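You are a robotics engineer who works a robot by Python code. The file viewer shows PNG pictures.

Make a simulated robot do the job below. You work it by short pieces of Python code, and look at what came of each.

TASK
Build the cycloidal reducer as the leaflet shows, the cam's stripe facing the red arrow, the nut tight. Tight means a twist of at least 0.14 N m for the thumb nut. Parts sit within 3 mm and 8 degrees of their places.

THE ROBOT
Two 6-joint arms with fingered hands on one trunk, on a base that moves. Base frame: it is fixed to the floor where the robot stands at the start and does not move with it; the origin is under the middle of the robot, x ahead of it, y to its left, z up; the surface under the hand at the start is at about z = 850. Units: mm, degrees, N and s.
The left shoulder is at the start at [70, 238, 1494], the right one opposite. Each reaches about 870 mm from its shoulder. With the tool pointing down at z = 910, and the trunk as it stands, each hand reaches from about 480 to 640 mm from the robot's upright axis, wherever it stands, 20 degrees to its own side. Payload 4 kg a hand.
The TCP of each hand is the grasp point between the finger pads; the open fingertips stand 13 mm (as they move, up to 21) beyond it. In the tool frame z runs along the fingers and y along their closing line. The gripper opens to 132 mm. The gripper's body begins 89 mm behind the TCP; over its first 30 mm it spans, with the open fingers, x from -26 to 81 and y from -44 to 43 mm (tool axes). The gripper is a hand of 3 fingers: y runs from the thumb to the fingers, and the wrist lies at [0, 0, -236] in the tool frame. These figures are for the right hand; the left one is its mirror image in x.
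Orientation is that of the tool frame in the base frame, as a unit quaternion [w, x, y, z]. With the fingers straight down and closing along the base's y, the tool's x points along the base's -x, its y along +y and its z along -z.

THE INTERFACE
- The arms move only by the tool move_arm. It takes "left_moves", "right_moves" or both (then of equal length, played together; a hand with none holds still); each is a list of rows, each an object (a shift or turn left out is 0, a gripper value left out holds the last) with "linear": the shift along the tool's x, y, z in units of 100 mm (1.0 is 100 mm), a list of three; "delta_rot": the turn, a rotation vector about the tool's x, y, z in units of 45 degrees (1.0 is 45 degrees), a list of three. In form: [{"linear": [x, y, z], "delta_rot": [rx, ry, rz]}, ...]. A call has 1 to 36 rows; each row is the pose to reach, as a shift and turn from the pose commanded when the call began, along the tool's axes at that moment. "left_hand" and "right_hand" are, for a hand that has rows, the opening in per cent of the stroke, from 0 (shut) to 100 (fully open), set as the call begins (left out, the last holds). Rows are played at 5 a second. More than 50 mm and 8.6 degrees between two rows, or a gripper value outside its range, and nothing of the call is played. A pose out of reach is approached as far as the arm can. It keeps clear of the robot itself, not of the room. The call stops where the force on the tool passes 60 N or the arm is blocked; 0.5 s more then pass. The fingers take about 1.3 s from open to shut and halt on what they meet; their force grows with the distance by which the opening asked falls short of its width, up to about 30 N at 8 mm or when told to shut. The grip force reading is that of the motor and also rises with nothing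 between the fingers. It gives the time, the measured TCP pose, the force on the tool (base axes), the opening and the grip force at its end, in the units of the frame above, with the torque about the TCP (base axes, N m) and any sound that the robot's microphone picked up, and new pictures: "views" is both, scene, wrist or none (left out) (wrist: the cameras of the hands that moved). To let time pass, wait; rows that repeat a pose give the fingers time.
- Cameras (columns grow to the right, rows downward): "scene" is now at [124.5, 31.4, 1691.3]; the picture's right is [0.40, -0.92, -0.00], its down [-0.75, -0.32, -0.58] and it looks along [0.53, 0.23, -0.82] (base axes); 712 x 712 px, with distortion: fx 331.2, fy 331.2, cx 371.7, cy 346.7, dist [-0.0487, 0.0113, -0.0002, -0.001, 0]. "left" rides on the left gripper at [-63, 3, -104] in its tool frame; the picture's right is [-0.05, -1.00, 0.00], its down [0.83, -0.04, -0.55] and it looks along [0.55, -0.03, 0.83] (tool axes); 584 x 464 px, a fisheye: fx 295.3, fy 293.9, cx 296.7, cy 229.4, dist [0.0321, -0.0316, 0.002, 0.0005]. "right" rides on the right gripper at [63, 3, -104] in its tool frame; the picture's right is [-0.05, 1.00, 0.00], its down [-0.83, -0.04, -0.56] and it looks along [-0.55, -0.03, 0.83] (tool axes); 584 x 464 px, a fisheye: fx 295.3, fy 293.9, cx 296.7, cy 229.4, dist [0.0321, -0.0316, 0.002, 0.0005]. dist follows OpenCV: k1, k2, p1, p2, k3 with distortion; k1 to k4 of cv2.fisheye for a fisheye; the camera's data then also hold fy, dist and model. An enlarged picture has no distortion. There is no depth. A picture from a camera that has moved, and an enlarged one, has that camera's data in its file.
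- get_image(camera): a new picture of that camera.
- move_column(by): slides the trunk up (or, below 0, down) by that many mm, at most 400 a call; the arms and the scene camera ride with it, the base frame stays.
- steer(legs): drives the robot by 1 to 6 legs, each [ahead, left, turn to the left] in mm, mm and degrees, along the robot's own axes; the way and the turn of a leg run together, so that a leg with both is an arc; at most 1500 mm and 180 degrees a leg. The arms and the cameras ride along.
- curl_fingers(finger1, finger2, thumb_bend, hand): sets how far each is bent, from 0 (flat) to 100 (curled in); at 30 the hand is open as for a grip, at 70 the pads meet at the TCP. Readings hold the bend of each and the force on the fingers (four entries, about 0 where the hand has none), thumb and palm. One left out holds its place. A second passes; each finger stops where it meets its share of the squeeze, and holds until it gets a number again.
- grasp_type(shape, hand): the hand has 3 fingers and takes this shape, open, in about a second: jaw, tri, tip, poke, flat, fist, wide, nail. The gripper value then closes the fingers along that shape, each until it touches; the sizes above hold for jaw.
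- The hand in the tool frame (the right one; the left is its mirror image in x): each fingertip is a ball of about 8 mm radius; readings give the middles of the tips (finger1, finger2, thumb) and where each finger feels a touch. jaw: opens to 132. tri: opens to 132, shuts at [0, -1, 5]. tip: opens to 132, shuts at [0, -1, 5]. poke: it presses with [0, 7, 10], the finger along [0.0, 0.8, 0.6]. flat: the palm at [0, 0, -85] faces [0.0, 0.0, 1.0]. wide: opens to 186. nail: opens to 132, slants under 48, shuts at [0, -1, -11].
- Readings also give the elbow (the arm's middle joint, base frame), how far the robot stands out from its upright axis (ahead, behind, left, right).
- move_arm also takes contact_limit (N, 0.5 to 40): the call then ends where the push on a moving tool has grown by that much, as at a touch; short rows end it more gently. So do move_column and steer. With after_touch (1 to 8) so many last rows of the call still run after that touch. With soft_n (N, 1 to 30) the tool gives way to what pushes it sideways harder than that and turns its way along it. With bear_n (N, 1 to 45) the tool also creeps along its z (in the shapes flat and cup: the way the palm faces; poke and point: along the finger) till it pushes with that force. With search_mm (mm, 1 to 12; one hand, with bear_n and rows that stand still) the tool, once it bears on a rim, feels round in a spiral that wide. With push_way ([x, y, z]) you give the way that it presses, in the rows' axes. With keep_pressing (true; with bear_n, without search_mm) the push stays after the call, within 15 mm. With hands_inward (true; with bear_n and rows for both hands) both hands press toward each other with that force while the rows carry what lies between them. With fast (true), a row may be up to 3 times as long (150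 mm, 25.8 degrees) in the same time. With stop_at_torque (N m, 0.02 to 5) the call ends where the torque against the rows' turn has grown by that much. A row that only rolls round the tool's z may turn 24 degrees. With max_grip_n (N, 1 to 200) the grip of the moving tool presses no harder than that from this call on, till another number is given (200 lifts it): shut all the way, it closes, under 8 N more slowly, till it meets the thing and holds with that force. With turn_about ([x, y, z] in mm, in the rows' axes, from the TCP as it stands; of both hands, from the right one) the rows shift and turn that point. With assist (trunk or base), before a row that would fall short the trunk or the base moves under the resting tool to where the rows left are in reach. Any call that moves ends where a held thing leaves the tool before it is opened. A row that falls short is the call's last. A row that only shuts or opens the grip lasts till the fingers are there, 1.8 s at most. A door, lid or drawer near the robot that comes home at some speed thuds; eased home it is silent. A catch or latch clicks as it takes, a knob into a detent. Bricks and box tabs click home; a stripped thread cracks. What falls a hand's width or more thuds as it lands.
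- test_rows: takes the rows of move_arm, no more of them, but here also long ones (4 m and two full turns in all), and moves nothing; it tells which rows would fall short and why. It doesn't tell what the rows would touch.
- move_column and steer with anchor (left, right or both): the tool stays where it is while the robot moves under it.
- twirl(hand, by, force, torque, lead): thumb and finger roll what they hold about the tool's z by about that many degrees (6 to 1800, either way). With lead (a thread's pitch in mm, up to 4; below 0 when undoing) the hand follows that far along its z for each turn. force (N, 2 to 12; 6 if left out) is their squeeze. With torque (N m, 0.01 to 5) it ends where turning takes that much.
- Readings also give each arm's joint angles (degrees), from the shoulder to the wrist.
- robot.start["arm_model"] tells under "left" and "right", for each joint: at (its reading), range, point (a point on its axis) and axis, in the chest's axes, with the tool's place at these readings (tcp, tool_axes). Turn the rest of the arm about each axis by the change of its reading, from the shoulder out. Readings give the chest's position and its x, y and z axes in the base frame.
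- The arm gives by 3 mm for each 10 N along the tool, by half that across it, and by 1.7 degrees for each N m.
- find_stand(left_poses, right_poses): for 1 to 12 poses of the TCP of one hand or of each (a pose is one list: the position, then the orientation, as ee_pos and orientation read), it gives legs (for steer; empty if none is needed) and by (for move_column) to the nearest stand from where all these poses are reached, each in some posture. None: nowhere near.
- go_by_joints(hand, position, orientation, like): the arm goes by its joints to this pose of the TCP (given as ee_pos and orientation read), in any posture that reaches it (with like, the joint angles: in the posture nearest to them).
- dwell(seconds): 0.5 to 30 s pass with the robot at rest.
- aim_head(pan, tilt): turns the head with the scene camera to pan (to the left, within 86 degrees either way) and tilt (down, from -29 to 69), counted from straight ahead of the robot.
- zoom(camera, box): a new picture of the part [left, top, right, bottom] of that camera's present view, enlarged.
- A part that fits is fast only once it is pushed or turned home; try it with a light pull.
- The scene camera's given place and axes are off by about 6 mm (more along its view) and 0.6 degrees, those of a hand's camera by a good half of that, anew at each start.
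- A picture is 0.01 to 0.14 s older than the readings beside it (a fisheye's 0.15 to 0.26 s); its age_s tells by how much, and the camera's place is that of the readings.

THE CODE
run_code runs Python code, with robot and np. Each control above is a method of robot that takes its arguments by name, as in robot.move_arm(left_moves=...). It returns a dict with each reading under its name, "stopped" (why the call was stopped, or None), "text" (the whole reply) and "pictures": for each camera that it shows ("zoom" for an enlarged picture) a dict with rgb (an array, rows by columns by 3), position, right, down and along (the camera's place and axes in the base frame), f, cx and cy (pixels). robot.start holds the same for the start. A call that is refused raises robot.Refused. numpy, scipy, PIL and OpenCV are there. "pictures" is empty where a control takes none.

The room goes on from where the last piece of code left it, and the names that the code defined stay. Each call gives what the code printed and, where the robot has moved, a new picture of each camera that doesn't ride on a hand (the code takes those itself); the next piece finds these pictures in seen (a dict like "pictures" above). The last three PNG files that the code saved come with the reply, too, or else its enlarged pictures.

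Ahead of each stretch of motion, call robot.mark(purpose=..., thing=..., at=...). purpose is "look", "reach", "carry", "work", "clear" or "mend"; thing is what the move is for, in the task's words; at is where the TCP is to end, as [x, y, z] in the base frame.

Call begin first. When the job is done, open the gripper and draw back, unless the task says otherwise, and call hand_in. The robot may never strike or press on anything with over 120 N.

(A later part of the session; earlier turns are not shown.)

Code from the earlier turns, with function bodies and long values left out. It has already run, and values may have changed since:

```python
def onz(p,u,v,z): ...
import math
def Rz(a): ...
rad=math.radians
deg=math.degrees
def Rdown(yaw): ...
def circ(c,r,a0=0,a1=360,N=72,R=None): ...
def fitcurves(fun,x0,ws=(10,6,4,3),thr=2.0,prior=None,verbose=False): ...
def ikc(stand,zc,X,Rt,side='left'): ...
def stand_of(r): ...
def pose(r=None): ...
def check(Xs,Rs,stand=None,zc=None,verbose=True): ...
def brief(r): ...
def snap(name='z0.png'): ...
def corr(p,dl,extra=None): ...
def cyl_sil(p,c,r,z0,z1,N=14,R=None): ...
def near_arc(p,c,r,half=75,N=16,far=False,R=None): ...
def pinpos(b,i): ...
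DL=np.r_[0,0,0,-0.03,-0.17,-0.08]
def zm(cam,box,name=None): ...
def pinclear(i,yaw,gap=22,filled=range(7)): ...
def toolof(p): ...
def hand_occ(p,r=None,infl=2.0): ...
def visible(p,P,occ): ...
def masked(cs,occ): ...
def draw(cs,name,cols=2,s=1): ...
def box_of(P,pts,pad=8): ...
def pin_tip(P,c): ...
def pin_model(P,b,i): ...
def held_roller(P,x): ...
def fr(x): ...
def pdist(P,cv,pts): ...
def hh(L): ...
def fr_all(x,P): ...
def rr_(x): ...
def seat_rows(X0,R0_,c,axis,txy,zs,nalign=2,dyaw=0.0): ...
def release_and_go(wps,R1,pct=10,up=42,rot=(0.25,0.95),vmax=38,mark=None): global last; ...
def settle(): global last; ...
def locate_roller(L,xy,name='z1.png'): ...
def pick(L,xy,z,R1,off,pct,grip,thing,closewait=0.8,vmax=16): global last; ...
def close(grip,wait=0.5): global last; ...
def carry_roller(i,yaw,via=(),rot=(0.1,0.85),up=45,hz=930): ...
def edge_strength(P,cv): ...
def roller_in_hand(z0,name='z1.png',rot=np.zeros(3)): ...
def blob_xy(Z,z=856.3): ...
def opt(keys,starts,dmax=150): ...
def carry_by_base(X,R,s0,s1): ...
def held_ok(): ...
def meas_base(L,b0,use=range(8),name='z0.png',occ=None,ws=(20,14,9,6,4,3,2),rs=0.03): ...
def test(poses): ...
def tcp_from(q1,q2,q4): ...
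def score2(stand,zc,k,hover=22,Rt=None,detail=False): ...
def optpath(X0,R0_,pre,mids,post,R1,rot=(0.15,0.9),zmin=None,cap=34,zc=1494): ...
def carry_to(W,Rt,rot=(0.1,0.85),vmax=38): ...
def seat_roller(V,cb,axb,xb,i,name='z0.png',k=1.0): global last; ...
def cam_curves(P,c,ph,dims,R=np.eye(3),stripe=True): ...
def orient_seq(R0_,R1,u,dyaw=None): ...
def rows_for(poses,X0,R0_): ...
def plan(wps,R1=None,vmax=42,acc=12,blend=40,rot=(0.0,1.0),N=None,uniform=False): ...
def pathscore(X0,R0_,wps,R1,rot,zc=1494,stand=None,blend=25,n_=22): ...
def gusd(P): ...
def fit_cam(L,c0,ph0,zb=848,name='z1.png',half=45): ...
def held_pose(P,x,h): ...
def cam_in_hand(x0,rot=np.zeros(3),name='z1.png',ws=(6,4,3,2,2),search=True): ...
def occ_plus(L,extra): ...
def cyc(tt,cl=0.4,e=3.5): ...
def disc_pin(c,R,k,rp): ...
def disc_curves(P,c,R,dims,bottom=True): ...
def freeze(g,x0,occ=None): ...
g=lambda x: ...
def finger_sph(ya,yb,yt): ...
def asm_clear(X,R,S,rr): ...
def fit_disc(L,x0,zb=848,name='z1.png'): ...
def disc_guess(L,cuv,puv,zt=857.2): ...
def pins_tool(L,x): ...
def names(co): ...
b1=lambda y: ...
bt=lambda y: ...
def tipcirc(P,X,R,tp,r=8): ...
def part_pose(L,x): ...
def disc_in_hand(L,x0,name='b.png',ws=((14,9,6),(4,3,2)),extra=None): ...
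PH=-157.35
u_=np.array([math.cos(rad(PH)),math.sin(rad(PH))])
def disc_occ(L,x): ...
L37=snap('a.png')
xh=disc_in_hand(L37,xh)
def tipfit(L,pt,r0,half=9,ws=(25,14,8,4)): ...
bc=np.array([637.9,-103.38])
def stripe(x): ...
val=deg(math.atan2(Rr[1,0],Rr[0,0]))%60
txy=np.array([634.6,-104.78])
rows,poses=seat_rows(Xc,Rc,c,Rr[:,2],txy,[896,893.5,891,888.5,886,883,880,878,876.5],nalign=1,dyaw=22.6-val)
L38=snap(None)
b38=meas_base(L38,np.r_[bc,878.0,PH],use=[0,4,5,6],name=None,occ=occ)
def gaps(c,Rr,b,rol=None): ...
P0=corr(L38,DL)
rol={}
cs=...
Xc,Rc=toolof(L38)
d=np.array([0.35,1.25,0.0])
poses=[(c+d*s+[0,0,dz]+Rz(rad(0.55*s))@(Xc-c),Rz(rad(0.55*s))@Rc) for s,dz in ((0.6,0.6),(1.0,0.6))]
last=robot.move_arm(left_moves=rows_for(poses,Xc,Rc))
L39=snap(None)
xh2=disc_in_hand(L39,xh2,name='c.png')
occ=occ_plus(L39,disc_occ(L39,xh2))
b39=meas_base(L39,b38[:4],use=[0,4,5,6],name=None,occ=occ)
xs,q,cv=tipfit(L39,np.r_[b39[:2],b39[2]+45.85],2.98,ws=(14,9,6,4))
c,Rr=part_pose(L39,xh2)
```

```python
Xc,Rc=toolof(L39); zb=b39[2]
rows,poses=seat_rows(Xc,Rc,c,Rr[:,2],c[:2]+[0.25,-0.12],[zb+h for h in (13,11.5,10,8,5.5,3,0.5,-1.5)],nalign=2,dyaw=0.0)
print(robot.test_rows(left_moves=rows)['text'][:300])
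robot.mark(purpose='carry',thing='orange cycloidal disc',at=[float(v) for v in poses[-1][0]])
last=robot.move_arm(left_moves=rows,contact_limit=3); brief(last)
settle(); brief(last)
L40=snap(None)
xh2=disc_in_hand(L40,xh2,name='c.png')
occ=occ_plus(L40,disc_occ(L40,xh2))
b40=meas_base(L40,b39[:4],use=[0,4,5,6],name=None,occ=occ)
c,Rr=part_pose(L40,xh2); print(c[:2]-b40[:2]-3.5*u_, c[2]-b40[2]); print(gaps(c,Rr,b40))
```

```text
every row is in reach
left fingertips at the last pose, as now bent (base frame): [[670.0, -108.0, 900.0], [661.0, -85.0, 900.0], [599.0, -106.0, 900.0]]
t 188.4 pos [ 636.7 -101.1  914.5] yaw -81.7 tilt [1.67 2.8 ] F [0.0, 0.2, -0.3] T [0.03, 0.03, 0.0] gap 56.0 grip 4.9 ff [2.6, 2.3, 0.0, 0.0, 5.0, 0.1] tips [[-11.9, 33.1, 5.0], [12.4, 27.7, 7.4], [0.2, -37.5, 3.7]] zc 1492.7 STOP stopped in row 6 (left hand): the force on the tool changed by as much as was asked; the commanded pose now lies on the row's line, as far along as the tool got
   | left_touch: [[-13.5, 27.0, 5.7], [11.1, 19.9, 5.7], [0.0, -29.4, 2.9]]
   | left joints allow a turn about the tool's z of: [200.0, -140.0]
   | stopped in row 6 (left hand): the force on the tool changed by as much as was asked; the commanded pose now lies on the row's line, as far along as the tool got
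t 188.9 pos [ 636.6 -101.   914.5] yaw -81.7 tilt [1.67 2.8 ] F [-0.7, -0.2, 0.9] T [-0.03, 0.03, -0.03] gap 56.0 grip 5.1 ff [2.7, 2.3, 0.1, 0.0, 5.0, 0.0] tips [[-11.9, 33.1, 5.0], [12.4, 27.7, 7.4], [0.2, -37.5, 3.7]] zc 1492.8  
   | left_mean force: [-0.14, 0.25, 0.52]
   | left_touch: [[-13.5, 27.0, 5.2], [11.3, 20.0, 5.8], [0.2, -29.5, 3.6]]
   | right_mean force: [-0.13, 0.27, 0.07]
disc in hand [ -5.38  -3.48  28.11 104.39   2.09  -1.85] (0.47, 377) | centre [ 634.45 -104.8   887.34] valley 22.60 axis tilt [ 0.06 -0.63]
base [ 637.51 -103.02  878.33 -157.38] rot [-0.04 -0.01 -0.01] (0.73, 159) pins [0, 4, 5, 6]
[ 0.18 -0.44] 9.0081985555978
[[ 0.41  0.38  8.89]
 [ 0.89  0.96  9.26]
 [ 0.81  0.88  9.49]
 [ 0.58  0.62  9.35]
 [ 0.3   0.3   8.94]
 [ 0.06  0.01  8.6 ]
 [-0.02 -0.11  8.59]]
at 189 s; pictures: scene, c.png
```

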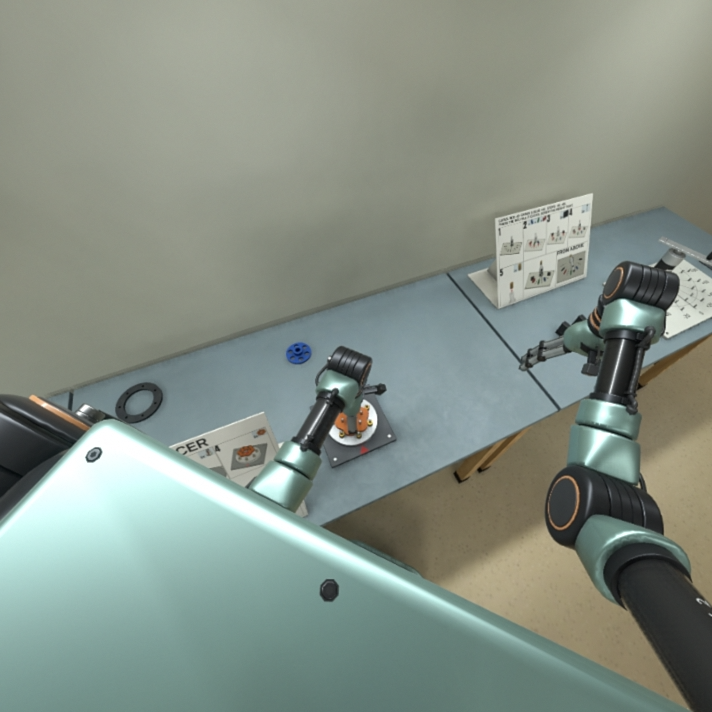

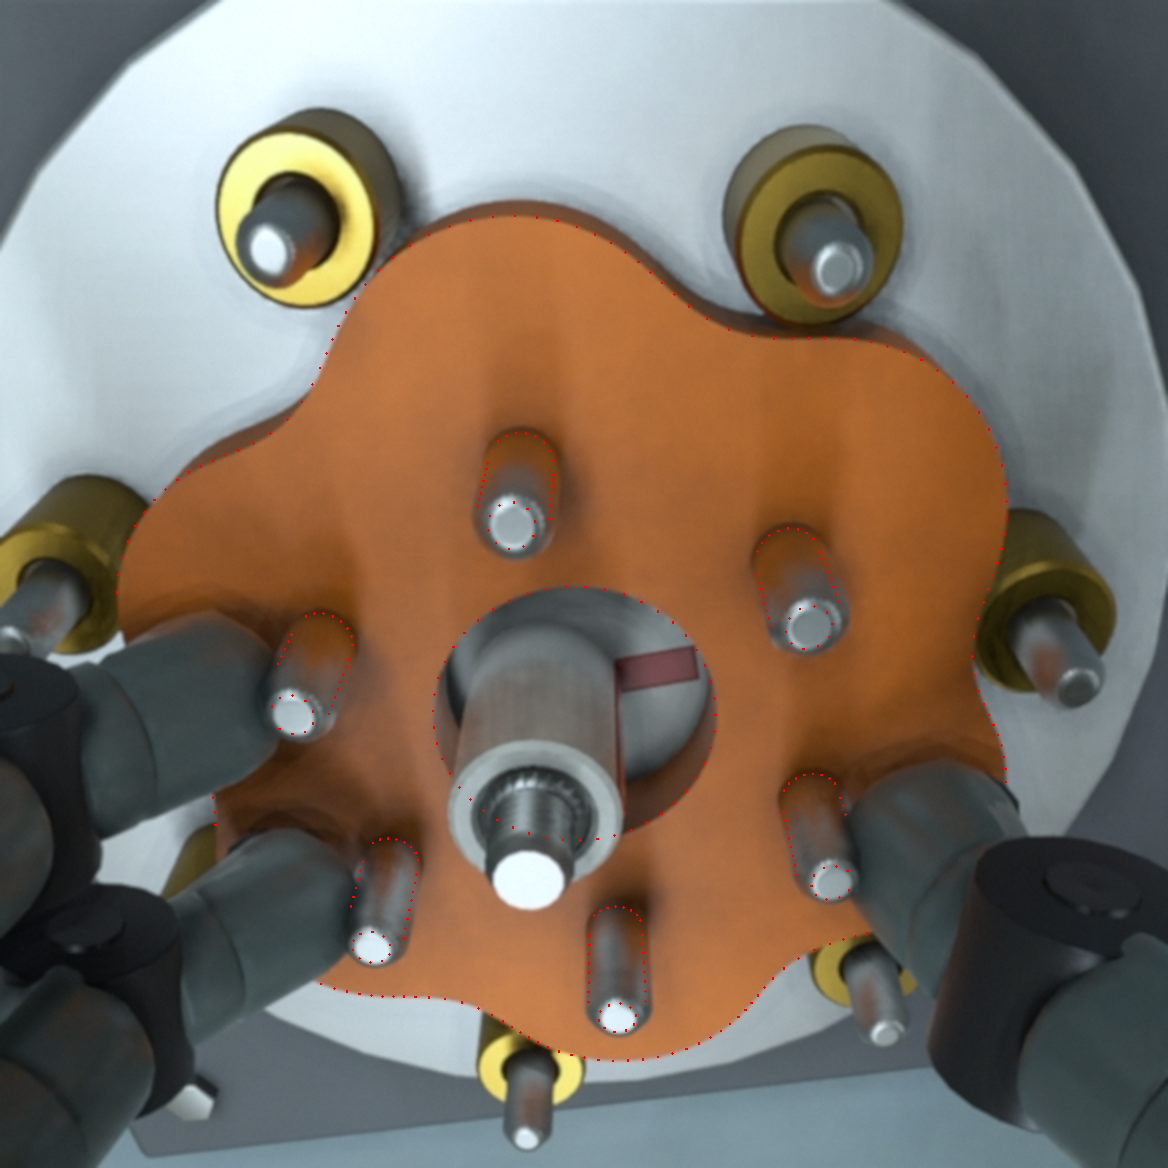

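```python
P0=corr(L40,DL); zb=b40[2]; Z=zm('left',box_of(P0,circ(np.r_[b40[:2]+2*u_,zb+24],22),4)); P=corr(Z,DL,np.r_[0,0,0,b40[4:7]])
sh=[(np.r_[b40[:2],zb+z_],4.4) for z_ in np.arange(37,46,1.5)]; o2=occ_plus(L40,sh)
g_=lambda x:[(P,circ([x[0],x[1],zb+x[3]],x[2],N=72))]
f_=freeze(g_,[b40[0],b40[1],7.9,36],o2); xt,q=fitcurves(f_,[b40[0],b40[1],7.9,36],ws=(12,6,4),thr=1.0,prior=lambda x:[(x[3]-36)*50]); print('tube top',xt,xt[:2]-b40[:2],q)
xs,q,cv=tipfit(L40,np.r_[b40[:2],zb+45.85],2.98,ws=(14,9,6,4)); print('shaft',xs[:2]-b40[:2],q)
bc=xt[:2]; xs,q=fitcurves(stripe,[PH,2.0],ws=(14,8,4),thr=1.0); print('stripe',xs,q)
e=np.array([math.cos(rad(xs[0])),math.sin(rad(xs[0]))]); ecc=bc+3.5*e; print('disc - ecc',c[:2]-ecc)
draw(f_(xt)+stripe(xs)+[(P,circ(np.r_[ecc,zb+10],14,N=90))],'a.png',1,2)
```

```text
tube top [ 637.48 -103.32    7.93   36.  ] [-0.02 -0.3 ] (0.1, 58)
shaft [ 0.05 -0.11] (0.14, 39)
stripe [-157.53    2.01] (0.15, 20)
disc - ecc [ 0.2  -0.14]
at 189 s; pictures: a.png
```

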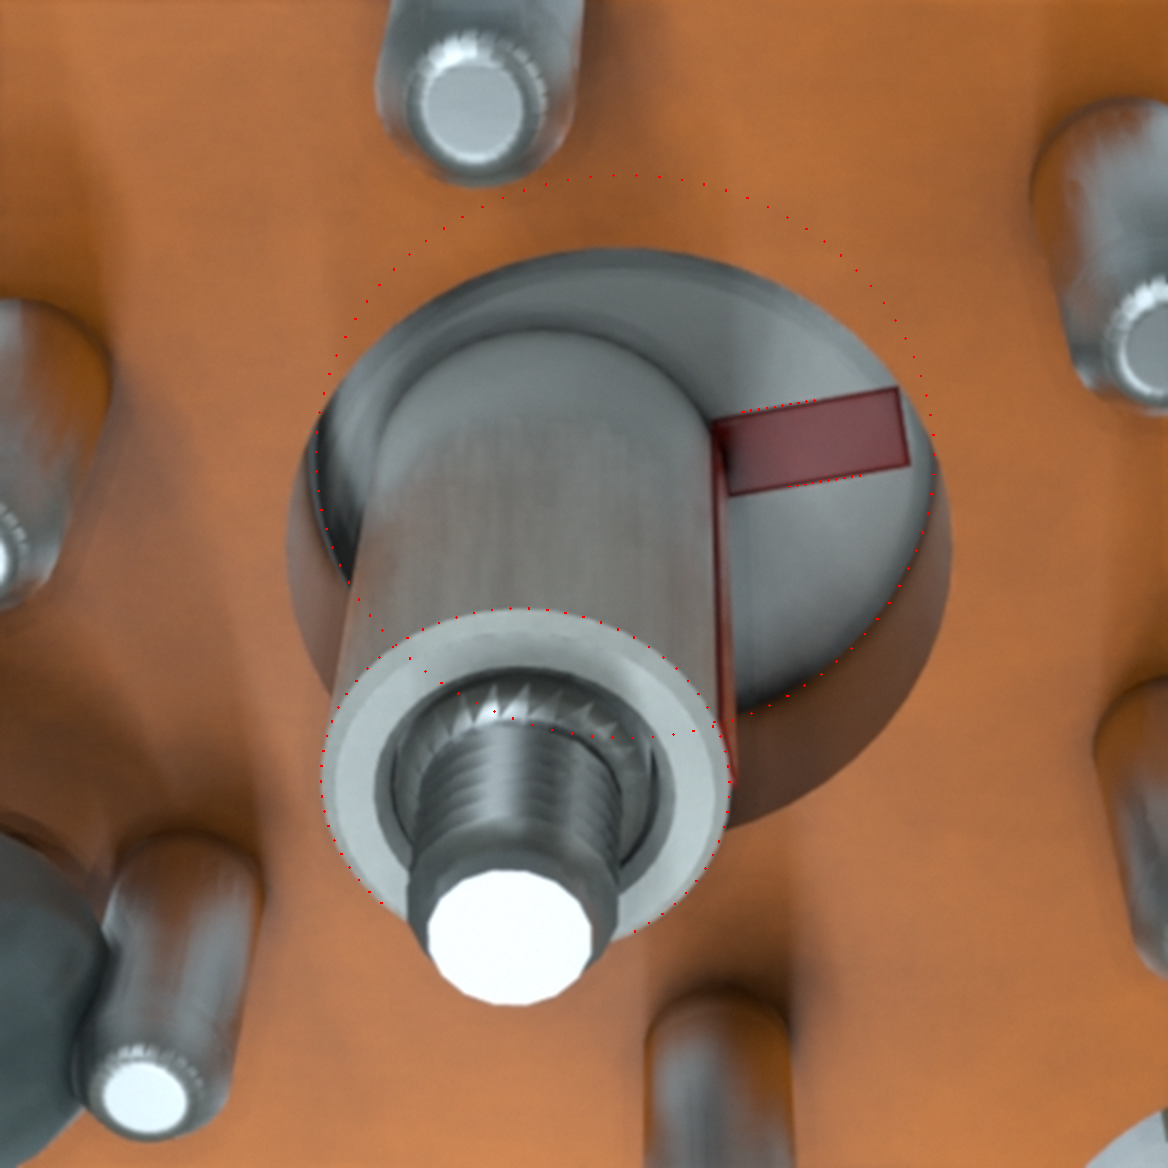

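```python
Xc,Rc=toolof(L40); d=np.array([-0.35,0.6,0])
poses=[(Xc+d*s+[0,0,dz],Rc) for s,dz in ((0.8,0.4),(1.1,0.3),(1.0,-1.0),(0.9,-3),(0.8,-5.5),(0.8,-8),(0.8,-10))]
robot.mark(purpose='carry',thing='orange cycloidal disc',at=[float(v) for v in poses[-1][0]])
last=robot.move_arm(left_moves=rows_for(poses,Xc,Rc),contact_limit=2.5); brief(last)
settle(); brief(last)
L41=snap('a.png')
xh2=disc_in_hand(L41,xh2,name='c.png')
occ=occ_plus(L41,disc_occ(L41,xh2))
b41=meas_base(L41,b40[:4],use=[0,4,5,6],name=None,occ=occ)
c,Rr=part_pose(L41,xh2); print(c[:2]-b41[:2]-3.5*u_, c[2]-b41[2]); print(gaps(c,Rr,b41))
```

```text
t 190.7 pos [ 636.4 -101.1  904.9] yaw -81.8 tilt [1.61 2.55] F [-0.4, 0.1, 0.5] T [-0.03, 0.05, 0.02] gap 56.0 grip 4.6 ff [2.5, 2.2, 0.0, 0.1, 5.0, 0.0] tips [[-11.9, 33.1, 5.0], [12.4, 27.7, 7.4], [0.2, -37.5, 3.7]] zc 1492.8  
   | left_touch: [[-12.6, 26.3, 4.9], [11.8, 19.8, 5.3], [0.3, -30.1, 4.0]]
   | left joints allow a turn about the tool's z of: [200.0, -130.0]
t 191.2 pos [ 636.4 -101.1  904.9] yaw -81.8 tilt [1.61 2.55] F [-0.3, 1.5, 1.1] T [0.01, 0.0, -0.03] gap 56.0 grip 4.5 ff [2.5, 2.2, 0.1, 0.0, 5.1, 0.0] tips [[-11.9, 33.1, 5.0], [12.4, 27.7, 7.4], [0.2, -37.5, 3.7]] zc 1492.8  
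   | left_mean force: [-0.57, 0.48, 0.57]
   | left_touch: [[-13.2, 26.9, 5.8], [11.3, 20.2, 5.2], [-0.5, -30.4, 4.1]]
   | right_mean force: [-0.21, -0.1, -0.31]
disc in hand [ -5.48  -3.62  28.01 104.27   2.34  -2.49] (0.64, 378) | centre [ 633.79 -105.34  877.09] valley 22.41 axis tilt [0.3 0.1]
base [ 637.07 -103.03  877.94 -157.42] rot [-0.47 -0.02 -0.01] (0.63, 160) pins [0, 4, 5, 6]
[-0.06 -0.96] -0.8447404338344313
[[-0.03  0.02 -0.63]
 [ 1.16  1.17 -0.69]
 [ 1.33  1.3  -0.88]
 [ 1.08  1.03 -1.06]
 [ 0.61  0.56 -1.08]
 [ 0.04  0.   -0.92]
 [-0.44 -0.43 -0.72]]
at 191 s; pictures: scene, a.png, c.png
```

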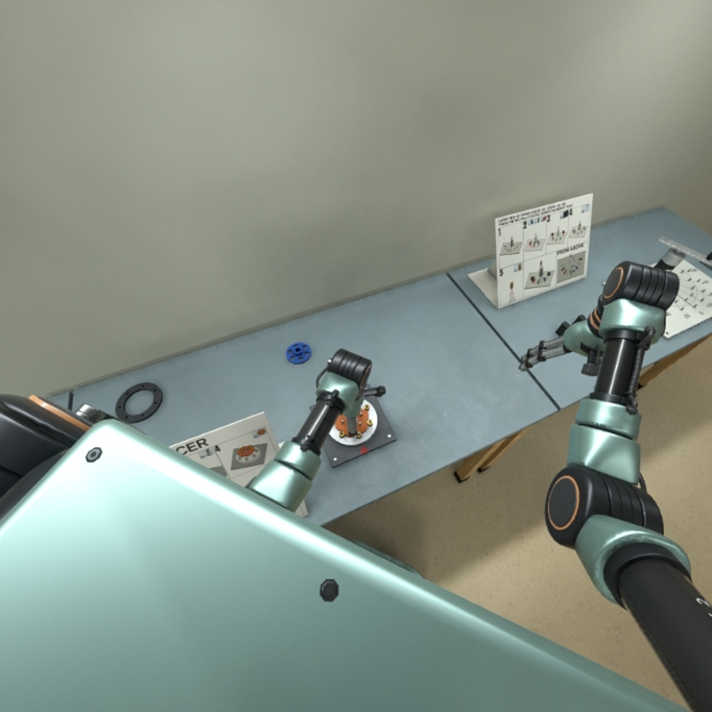

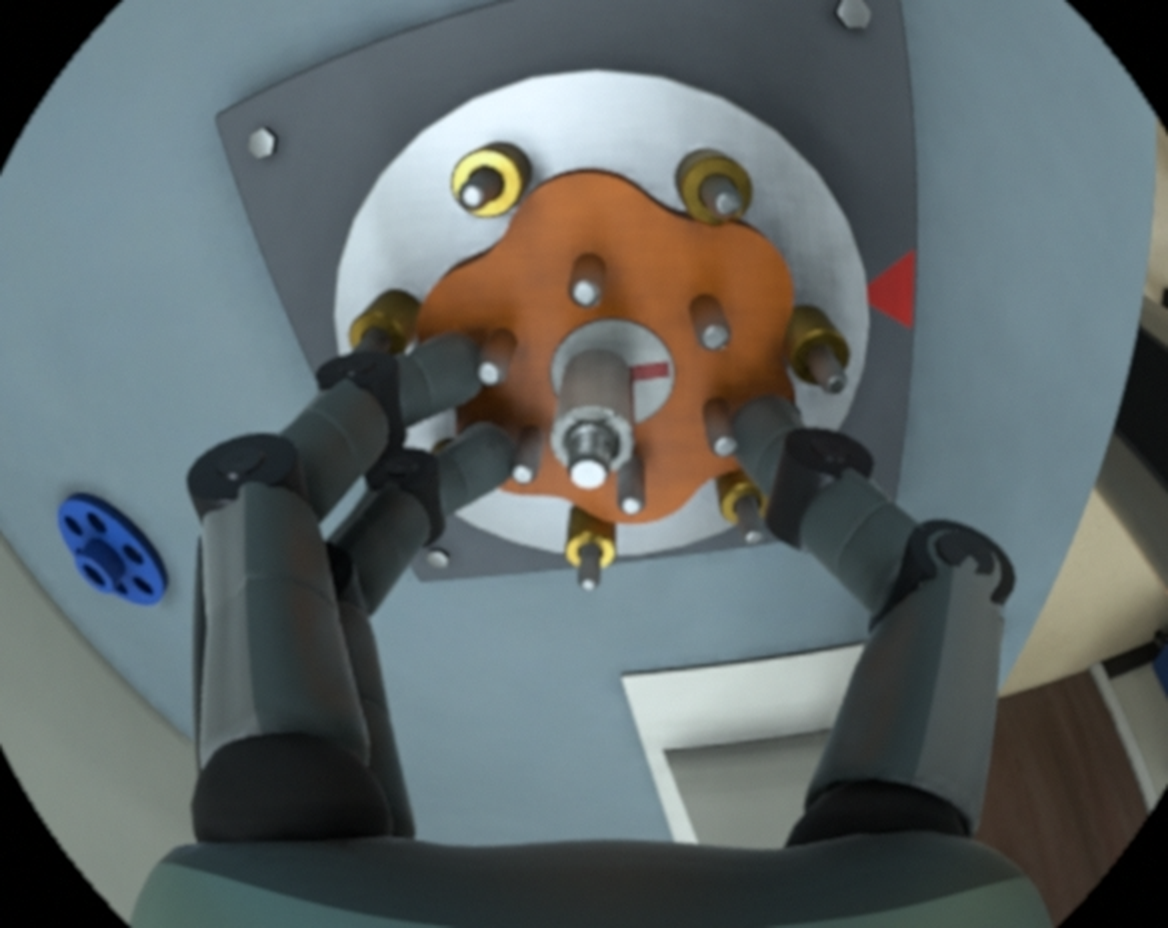

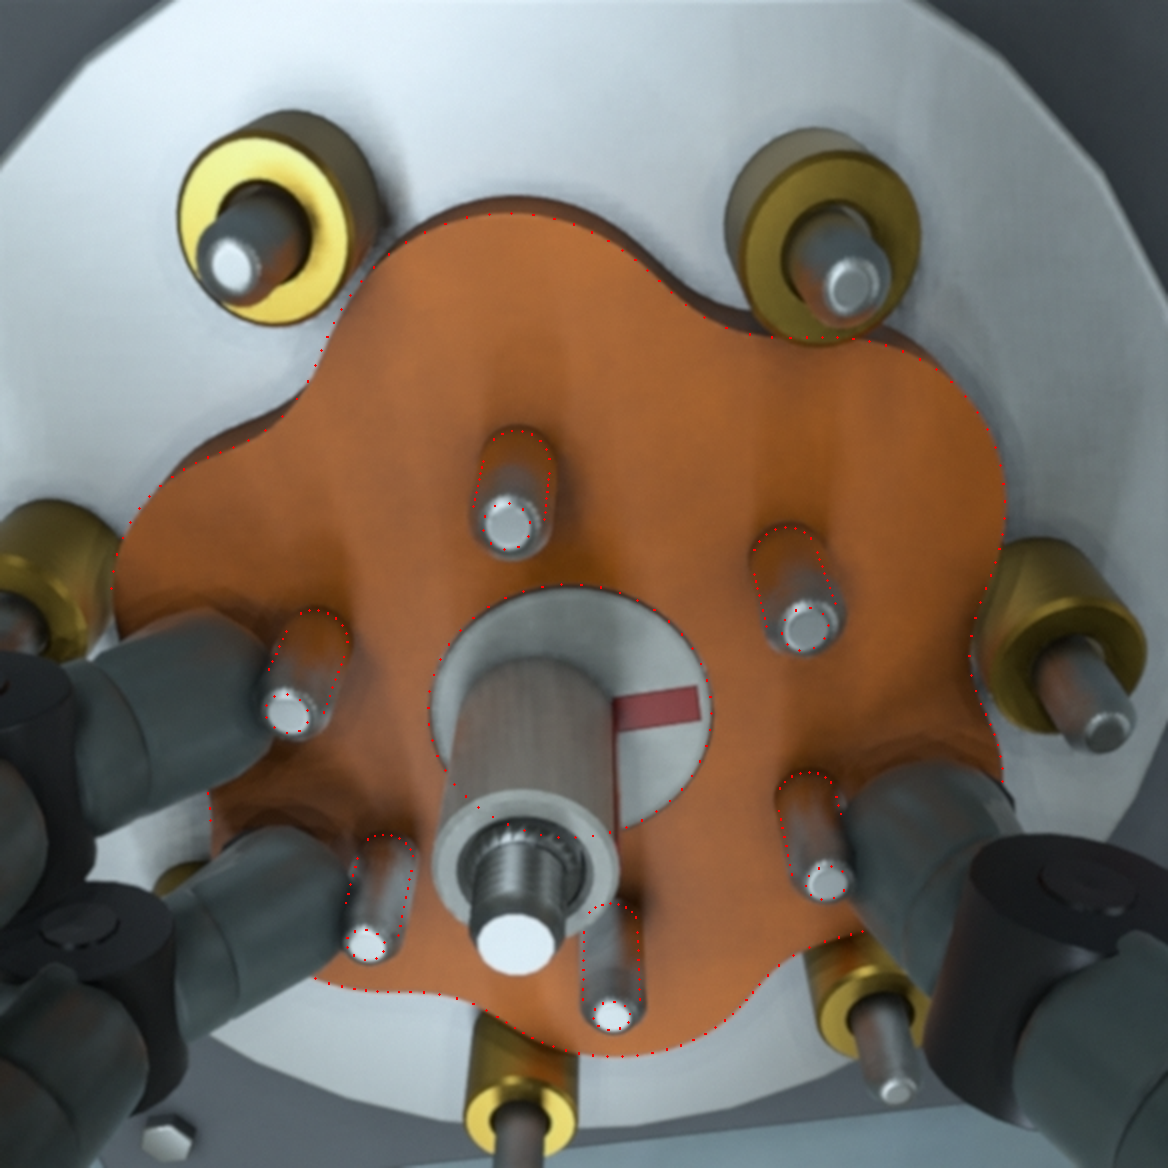

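```python
Zb=zm('left',[10,230,105,325],'a.png')
Sb=zm('scene',[270,325,330,385],'b.png')
S41=robot.get_image(camera='scene')['pictures']['scene']
print(Zb['rgb'].shape,Sb['rgb'].shape)
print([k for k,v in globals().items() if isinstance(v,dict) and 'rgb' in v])
```

```text
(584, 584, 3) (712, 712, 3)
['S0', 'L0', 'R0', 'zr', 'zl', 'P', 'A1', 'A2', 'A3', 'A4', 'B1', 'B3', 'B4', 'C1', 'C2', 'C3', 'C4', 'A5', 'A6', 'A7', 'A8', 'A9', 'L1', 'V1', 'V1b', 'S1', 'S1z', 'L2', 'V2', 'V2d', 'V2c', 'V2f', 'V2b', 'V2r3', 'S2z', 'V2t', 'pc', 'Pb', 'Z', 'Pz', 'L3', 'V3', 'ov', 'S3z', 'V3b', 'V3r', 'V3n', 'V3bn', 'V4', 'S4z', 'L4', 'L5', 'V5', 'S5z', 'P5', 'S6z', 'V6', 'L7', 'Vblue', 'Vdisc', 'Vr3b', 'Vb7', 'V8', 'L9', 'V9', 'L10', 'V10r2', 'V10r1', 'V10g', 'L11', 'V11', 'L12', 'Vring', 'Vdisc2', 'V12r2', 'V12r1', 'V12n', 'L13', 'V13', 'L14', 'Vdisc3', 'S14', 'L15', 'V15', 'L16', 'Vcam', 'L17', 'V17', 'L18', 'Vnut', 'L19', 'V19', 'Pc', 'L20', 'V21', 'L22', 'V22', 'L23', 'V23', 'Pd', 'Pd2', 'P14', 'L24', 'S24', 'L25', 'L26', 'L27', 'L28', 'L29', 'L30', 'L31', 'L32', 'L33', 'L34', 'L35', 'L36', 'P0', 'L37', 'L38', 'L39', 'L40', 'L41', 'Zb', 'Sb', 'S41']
at 191 s; pictures: a.png, b.png
```

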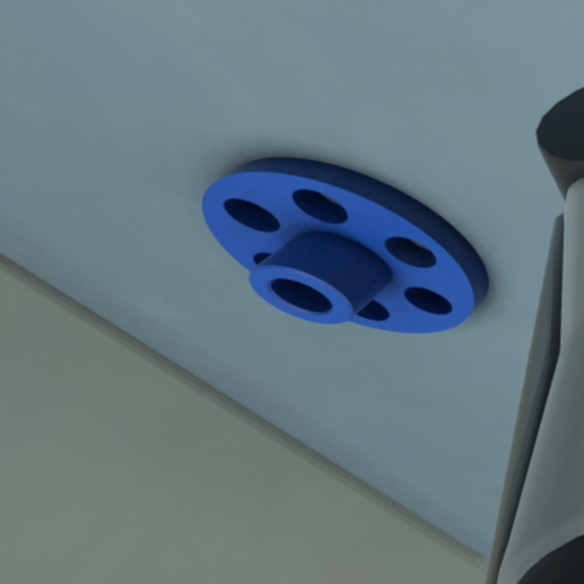

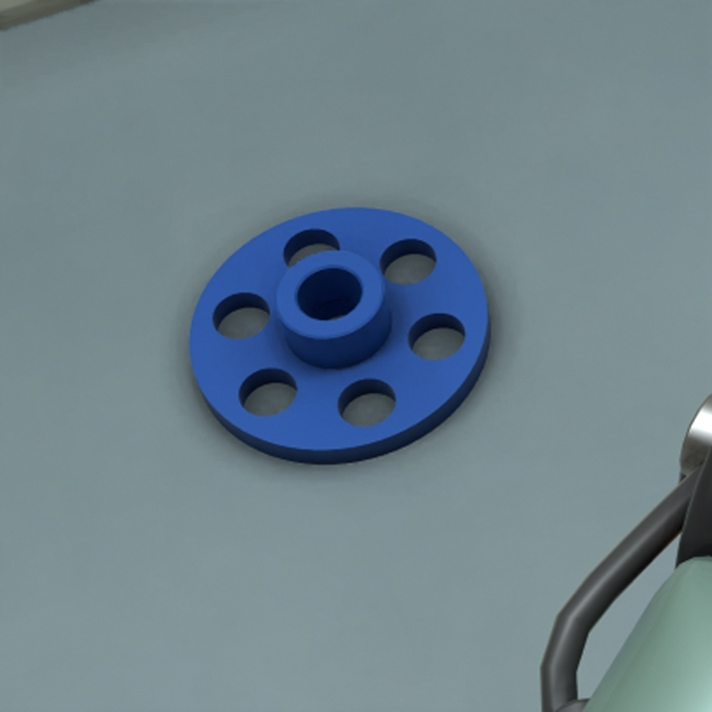

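```python
def flange_curves(P,c,R,dims,bottom=True):
    ro,th,rh,rp,rhub,H,rb=dims; c=np.array(c,float); z=R[:,2]; cam=np.array(P['position'])
    def free_of_hub(pts):
        # ray from camera to pts must miss the hub
        ok=np.ones(len(pts),bool)
        for h in np.linspace(th+0.5,H,8):
            s=(((c+h*z)-cam)@z)/((pts-cam)@z); q=cam+(pts-cam)*s[:,None]; ok&=np.linalg.norm(q-(c+h*z),axis=1)>rhub+0.8
        return ok
    o=circ(c+th*z,ro,N=120,R=R); cs=[(P,o,free_of_hub(o))]
    if bottom:
        ob=circ(c,ro,N=120,R=R); nw=(ob-c)/ro; cs.append((P,ob,((cam-ob)*nw).sum(1)/np.linalg.norm(cam-ob,axis=1)>0.25))
    for k in range(6):
        a=rad(60*k); h=circ(c+th*z+R@np.array([rp*math.cos(a),rp*math.sin(a),0]),rh,N=36,R=R); cs.append((P,h,free_of_hub(h)))
    cs+=[(P,circ(c+H*z,rb,N=36,R=R),np.ones(36,bool)),(P,circ(c+H*z,rhub-0.4,N=48,R=R),np.ones(48,bool))]
    cs+=[(P,l,np.ones(8,bool)) for l in cyl_sil(P,c,rhub,th+1.5,H-1.5,8,R)]+[(P,near_arc(P,c+th*z,rhub,65,14,False,R),np.ones(14,bool))]
    return cs
FLD=np.array([38,6,7.3,26,14,19,8.25])
cS=onz(Sb,340,329,854); hp=np.array([onz(Sb,u,v,854) for u,v in [(242,315),(268,392),(367,402),(436,336),(408,261)]])
an=np.arctan2(*(hp-cS)[:,[1,0]].T); h0=deg(np.angle(np.exp(6j*an).mean()))/6; print(cS,np.linalg.norm(hp-cS,axis=1),h0)
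Pb_=corr(Zb,DL); cH=onz(Pb_,339,252,854); print(cH)
Sb_=corr(Sb,np.zeros(6))
def gF(x): return flange_curves(Sb_,[x[0],x[1],848],Rz(rad(x[2])),x[6:13])+flange_curves(Pb_,[x[3],x[4],848],Rz(rad(x[5])),x[6:13])
x=np.r_[cS[:2],h0,cH[:2],h0,FLD]
for w_ in ((12,8,5),(4,3,2)):
    f_=freeze(gF,x); x,q=fitcurves(f_,x,ws=w_,thr=0.6)
print(x,q); draw(f_(x),'a.png',2,1); xfl=x.copy()
```

```text
[859.41  67.16 854.  ] [26.44 25.25 24.67 25.26 26.36] 21.481823829508233
[870.1   58.84 854.  ]
[859.93  67.36  21.49 868.93  61.41  21.79  38.24   6.83   7.29  25.82  14.05  21.27   8.1 ] (0.33, 904)
at 191 s; pictures: a.png
```

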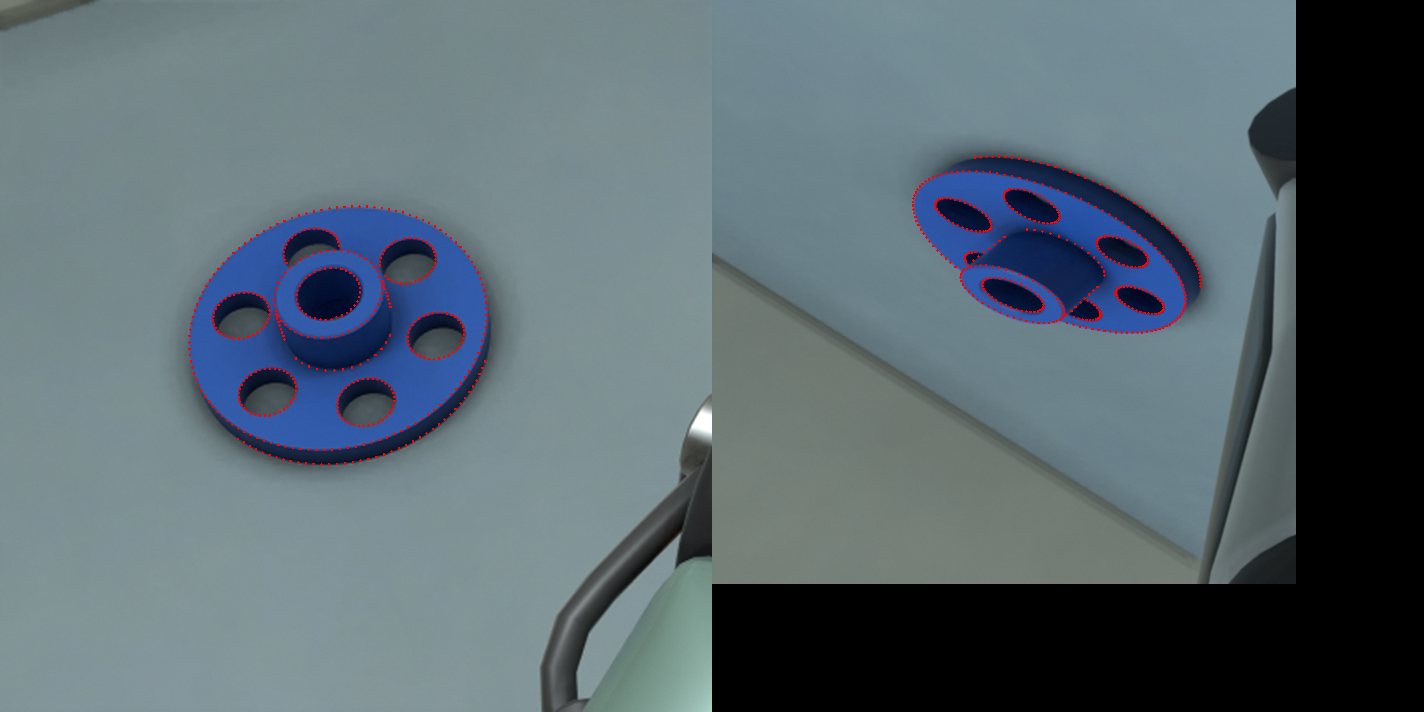

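```python
FLD=np.array([38.1,6.8,7.3,26.0,14.05,21.2,8.15]); fl0=np.array([868.0,61.5,21.6])
def tipclear(theta,zc,op=0,rt=7.8):
    # theta: direction of tool y from the arrow direction; zc: tip centre above boss top
    ey=np.array([math.cos(rad(theta)),math.sin(rad(theta))]); ex=np.array([-ey[1],ey[0]])
    tips=[ey*(17.6+op)+ex*12,ey*(17.6+op)-ex*12,-ey*(21.3+op)]
    prof=[(3.5,10),(3.5,23),(2.5,25),(1.9,25.6)]; pr=np.vstack([np.linspace(prof[i],prof[i+1],12) for i in range(3)])
    m=99
    for k in range(6):
        p=np.array([3.5+26*math.cos(rad(30+60*k)),26*math.sin(rad(30+60*k))])
        for tp in tips:
            d=np.linalg.norm(tp-p); m=min(m,(np.hypot(np.maximum(d-pr[:,0],0),zc-pr[:,1])-rt).min())
    return m
for th in range(0,181,4): print(th,[round(tipclear(th,29,op),1) for op in (0,2)],end=' | ')
print()
st=stand_of(last)
for th in (74,76,-76):
    yp=(PH+th-90+180)%360-180
    r=ikc(st,1494,np.array([637.3,-104,912.]),Rdown(yp)); print('place theta',th,'yaw',yp,np.round(r[0]),round(r[1]))
    rel=(yp-52.65)%60
    for k in range(-4,3):
        y_=fl0[2]+rel+60*k; out=[]
        for zc in (1494,1470,1450,1430,1410):
            r=ikc(st,zc,np.array([fl0[0],fl0[1],872.]),Rdown(y_)); out.append(None if r is None else (round(r[0][3]),round(r[1]),round(r[0][6])))
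        print('   pick yaw',round(y_,1),out)
```

```text
0 [np.float64(-0.6), np.float64(-2.1)] | 4 [np.float64(-1.0), np.float64(-2.4)] | 8 [np.float64(-1.2), np.float64(-2.3)] | 12 [np.float64(-1.0), np.float64(-1.9)] | 16 [np.float64(-1.6), np.float64(-1.5)] | 20 [np.float64(-2.6), np.float64(-2.6)] | 24 [np.float64(-3.6), np.float64(-3.7)] | 28 [np.float64(-4.2), np.float64(-4.3)] | 32 [np.float64(-4.4), np.float64(-4.4)] | 36 [np.float64(-4.4), np.float64(-4.4)] | 40 [np.float64(-4.3), np.float64(-4.4)] | 44 [np.float64(-3.7), np.float64(-3.9)] | 48 [np.float64(-3.2), np.float64(-4.1)] | 52 [np.float64(-3.1), np.float64(-4.1)] | 56 [np.float64(-2.6), np.float64(-3.8)] | 60 [np.float64(-1.8), np.float64(-3.1)] | 64 [np.float64(-1.1), np.float64(-2.1)] | 68 [np.float64(-0.7), np.float64(-1.3)] | 72 [np.float64(-0.0), np.float64(-0.4)] | 76 [np.float64(0.8), np.float64(0.5)] | 80 [np.float64(-0.4), np.float64(-0.9)] | 84 [np.float64(-1.4), np.float64(-2.1)] | 88 [np.float64(-2.3), np.float64(-3.1)] | 92 [np.float64(-2.9), np.float64(-3.9)] | 96 [np.float64(-3.2), np.float64(-4.2)] | 100 [np.float64(-3.4), np.float64(-4.2)] | 104 [np.float64(-4.1), np.float64(-3.8)] | 108 [np.float64(-4.4), np.float64(-4.4)] | 112 [np.float64(-4.4), np.float64(-4.4)] | 116 [np.float64(-4.3), np.float64(-4.4)] | 120 [np.float64(-3.9), np.float64(-4.4)] | 124 [np.float64(-3.1), np.float64(-3.8)] | 128 [np.float64(-2.0), np.float64(-2.8)] | 132 [np.float64(-1.0), np.float64(-1.7)] | 136 [np.float64(0.1), np.float64(-0.4)] | 140 [np.float64(0.5), np.float64(-0.7)] | 144 [np.float64(-0.3), np.float64(-1.6)] | 148 [np.float64(-0.9), np.float64(-2.3)] | 152 [np.float64(-1.2), np.float64(-2.6)] | 156 [np.float64(-1.1), np.float64(-2.6)] | 160 [np.float64(-1.1), np.float64(-2.1)] | 164 [np.float64(-2.2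), np.float64(-3.0)] | 168 [np.float64(-3.3), np.float64(-4.0)] | 172 [np.float64(-4.0), np.float64(-4.4)] | 176 [np.float64(-4.4), np.float64(-4.4)] | 180 [np.float64(-4.4), np.float64(-4.4)] | 
place theta 74 yaw -173.35 [  2.  -4.   0.  88.  -4. -90. -58.] 73
   pick yaw -204.4 [None, None, None, (25, 62, -109), (36, 32, -108)]
   pick yaw -144.4 [None, None, None, (25, 62, -49), (36, 32, -48)]
   pick yaw -84.4 [None, None, None, (25, 62, 11), (36, 32, 12)]
   pick yaw -24.4 [None, None, None, (25, 62, 71), (36, 32, 72)]
   pick yaw 35.6 [None, None, None, (25, 62, 131), (36, 32, 132)]
   pick yaw 95.6 [None, None, None, (25, 62, -169), (36, 32, -168)]
   pick yaw 155.6 [None, None, None, (25, 62, -109), (36, 32, -108)]
place theta 76 yaw -171.35 [  2.  -4.   0.  88.  -4. -90. -56.] 73
   pick yaw -202.4 [None, None, None, (25, 62, -107), (36, 32, -106)]
   pick yaw -142.4 [None, None, None, (25, 62, -47), (36, 32, -46)]
   pick yaw -82.4 [None, None, None, (25, 62, 13), (36, 32, 14)]
   pick yaw -22.4 [None, None, None, (25, 62, 73), (36, 32, 74)]
   pick yaw 37.6 [None, None, None, (25, 62, 133), (36, 32, 134)]
   pick yaw 97.6 [None, None, None, (25, 62, -167), (36, 32, -166)]
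   pick yaw 157.6 [None, None, None, (25, 62, -107), (36, 32, -106)]
place theta -76 yaw 36.64999999999998 [  2.  -4.   0.  88.  -4. -90. 152.] 73
   pick yaw -174.4 [None, None, None, (25, 62, -79), (36, 32, -78)]
   pick yaw -114.4 [None, None, None, (25, 62, -19), (36, 32, -18)]
   pick yaw -54.4 [None, None, None, (25, 62, 41), (36, 32, 42)]
   pick yaw 5.6 [None, None, None, (25, 62, 101), (36, 32, 102)]
   pick yaw 65.6 [None, None, None, (25, 62, 161), (36, 32, 162)]
   pick yaw 125.6 [None, None, None, (25, 62, -139), (36, 32, -138)]
   pick yaw 185.6 [None, None, None, (25, 62, -79), (36, 32, -78)]
at 191 s; pictures: none, as the robot has not moved
```

```python
X,R=pose(); yaw=-142.4; R1=Rdown(yaw); FOFF=np.array([1.3,0.7,0]); DZ=72
hov=np.r_[fl0[:2],894+DZ]-R1@FOFF
W=[X+[0,0,46],X+[45,30,58],hov]
rows,Xs,Rs=plan(W,R1,40,9,22,(0.2,0.95)); check(Xs,Rs); print(np.round(Xs[:6]))
tr=robot.test_rows(left_moves=rows); print(tr['text'][:200])
for zc in np.linspace(1494,1494-DZ,5): r=ikc(st,zc,hov-[0,0,1494-zc],R1); print(zc,np.round(r[0]),round(r[1]))
```

```text
rows 14 clear 24 (14, array([738., -31., 964.])) joint margin 3.3 q end [ 38.  22.   0.  41.  18. -81. -45.] min elbow 41 max dq 11.6
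[[ 636. -101.  910.]
 [ 636. -101.  923.]
 [ 639. -100.  942.]
 [ 657.  -87.  956.]
 [ 684.  -69.  962.]
 [ 711.  -50.  963.]]
every row is in reach
left fingertips at the last pose, as now bent (base frame): [[876.0, 28.0, 961.0], [892.0, 47.0, 960.0], [843.0, 91.0, 963.0]]
1494.0 [ 38.  22.   0.  40.  18. -81. -45.] 103
1476.0 [ 38.  22.   0.  40.  18. -81. -45.] 86
1458.0 [ 38.  22.   0.  40.  18. -81. -45.] 70
1440.0 [ 38.  22.   0.  40.  18. -81. -45.] 55
1422.0 [ 38.  22.   0.  40.  18. -81. -45.] 37
at 191 s; pictures: scene
```

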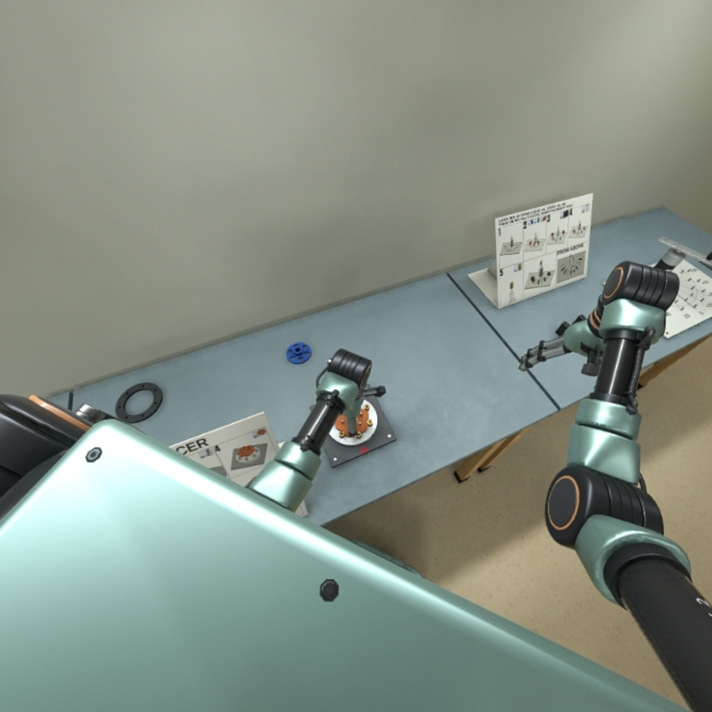

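```python
DZ=68; hov=np.r_[fl0[:2],894+DZ]-R1@FOFF
W=optpath(X,R,[X+[0,0,48]],[[750,-40,970]],[hov],R1,rot=(0.2,0.95),zmin=[962])
rows,Xs,Rs=plan(W,R1,40,9,22,(0.2,0.95)); cl,mm=check(Xs,Rs); print(np.round(Xs[:6]))
tr=robot.test_rows(left_moves=rows); print(tr['text'][:100]); assert cl>25 and 'every row' in tr['text']
robot.mark(purpose='clear',thing='orange cycloidal disc',at=[float(v) for v in X])
last=robot.curl_fingers(finger1=float(b1(36.5)),finger2=float(b1(29.8)),thumb_bend=float(bt(40.5)),hand='left'); brief(last)
ff=last['left_finger forces']
if max(ff)<0.5:
    robot.mark(purpose='reach',thing='blue output flange',at=[float(v) for v in hov-[0,0,DZ]])
    last=robot.move_arm(left_moves=rows); brief(last)
    last=robot.move_column(by=-float(DZ)); brief(last)
    settle(); L42=snap('a.png')
```

```text
via [[874.0, -29.0, 972.0]] len 373 scores [25, 23, 23, 32, 47, 59, 49, 41, 35, 34, 34, 38, 45, 53, 66, 64, 42, 34, 38, 41, 42, 44]
  rows 14 clear 33 (14, array([743., -69., 962.])) joint margin 3.3 q end [ 38.  22.   0.  39.  18. -80. -45.] min elbow 36 max dq 14.3
[[ 636. -101.  911.]
 [ 636. -101.  926.]
 [ 642. -100.  948.]
 [ 670.  -91.  956.]
 [ 707.  -80.  959.]
 [ 743.  -69.  962.]]
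every row is in reach
left fingertips at the last pose, as now bent (base frame): [[876.0, 28.0, 957
t 192.4 pos [ 634.4 -100.8  905.8] yaw -81.8 tilt [1.92 2.73] F [-0.6, -0.2, 1.3] T [0.0, -0.05, -0.03] gap 64.9 grip 0.9 ff [2.0, 0.0, 0.1, 0.1, 0.1, 0.0] tips [[-12.0, 37.0, 5.5], [11.7, 29.5, 6.5], [-0.2, -41.8, 4.2]] zc 1495.3  
   | left_mean force: [-1.58, 0.18, 0.8]
   | left_touch: [[-14.4, 48.9, 0.4], -, -]
   | right_mean force: [-0.14, -0.05, 0.09]
at 192 s; pictures: scene
```

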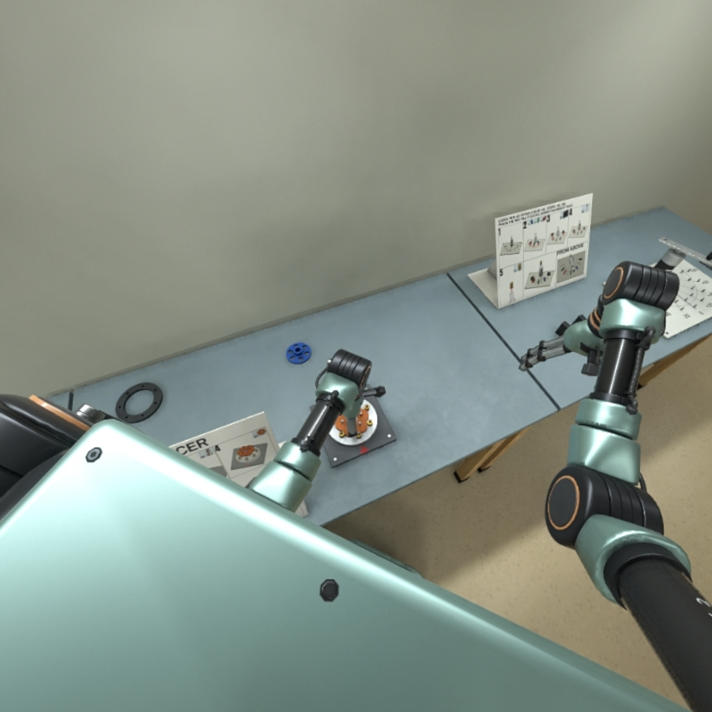

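```python
X,R=pose()
W=[X+[0,0,50],np.array([780,-60,966.]),hov]
rows,Xs,Rs=plan(W,R1,40,9,45,(0.2,0.95)); cl,mm=check(Xs,Rs); print(np.round(Xs[:6]))
W=[X+[0,0,28],X+[0,0,50],np.array([780,-60,966.]),hov]
rows,Xs,Rs=plan(W,R1,40,9,30,(0.2,0.95)); cl,mm=check(Xs,Rs); print(np.round(Xs))
tr=robot.test_rows(left_moves=rows); print(tr['text'][:100]); assert cl>25 and 'every row' in tr['text']
robot.mark(purpose='reach',thing='blue output flange',at=[float(v) for v in hov-[0,0,DZ]])
last=robot.move_arm(left_moves=rows); brief(last)
assert not last['stopped']
last=robot.move_column(by=-float(DZ)); brief(last)
settle(); L42=snap('a.png')
```

```text
rows 14 clear 35 (15, array([761., -63., 964.])) joint margin 3.0 q end [ 39.  22.   0.  38.  17. -80. -45.] min elbow 38 max dq 11.4
[[ 634. -101.  911.]
 [ 634. -101.  924.]
 [ 640.  -99.  944.]
 [ 664.  -93.  957.]
 [ 696.  -83.  960.]
 [ 729.  -74.  962.]]
  rows 14 clear 36 (15, array([759., -65., 965.])) joint margin 2.6 q end [ 39.  22.   0.  38.  17. -80. -45.] min elbow 38 max dq 11.5
[[ 634. -101.  911.]
 [ 634. -101.  925.]
 [ 635. -101.  946.]
 [ 659.  -94.  957.]
 [ 692.  -85.  960.]
 [ 726.  -75.  962.]
 [ 759.  -65.  965.]
 [ 788.  -46.  965.]
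 [ 810.  -19.  965.]
 [ 830.   10.  964.]
 [ 846.   32.  963.]
 [ 857.   48.  962.]
 [ 864.   58.  962.]
 [ 867.   61.  962.]]
every row is in reach
left fingertips at the last pose, as now bent (base frame): [[881.0, 25.0, 954
t 196.3 pos [866.7  62.1 959.6] yaw -142.4 tilt [-0.47 -0.04] F [0.1, -0.8, -0.3] T [0.03, 0.03, -0.02] gap 65.7 grip 0.0 ff [0.0, 0.0, 0.1, 0.1, 0.1, 0.0] tips [[-12.4, 38.0, 4.6], [11.3, 31.1, 6.3], [-0.2, -41.8, 4.2]] zc 1493.2  
   | left joints allow a turn about the tool's z of: [120.0, -210.0]
t 197.7 pos [867.3  60.7 891.4] yaw -142.3 tilt [-0.36 -0.  ] F [0.1, 1.1, -1.0] T [-0.01, 0.01, -0.02] gap 65.7 grip 0.1 ff [0.0, 0.1, 0.0, 0.0, 0.0, 0.0] tips [[-12.4, 38.0, 4.6], [11.3, 31.1, 6.3], [-0.2, -41.8, 4.2]] zc 1425.4
at 198 s; pictures: scene, a.png
```

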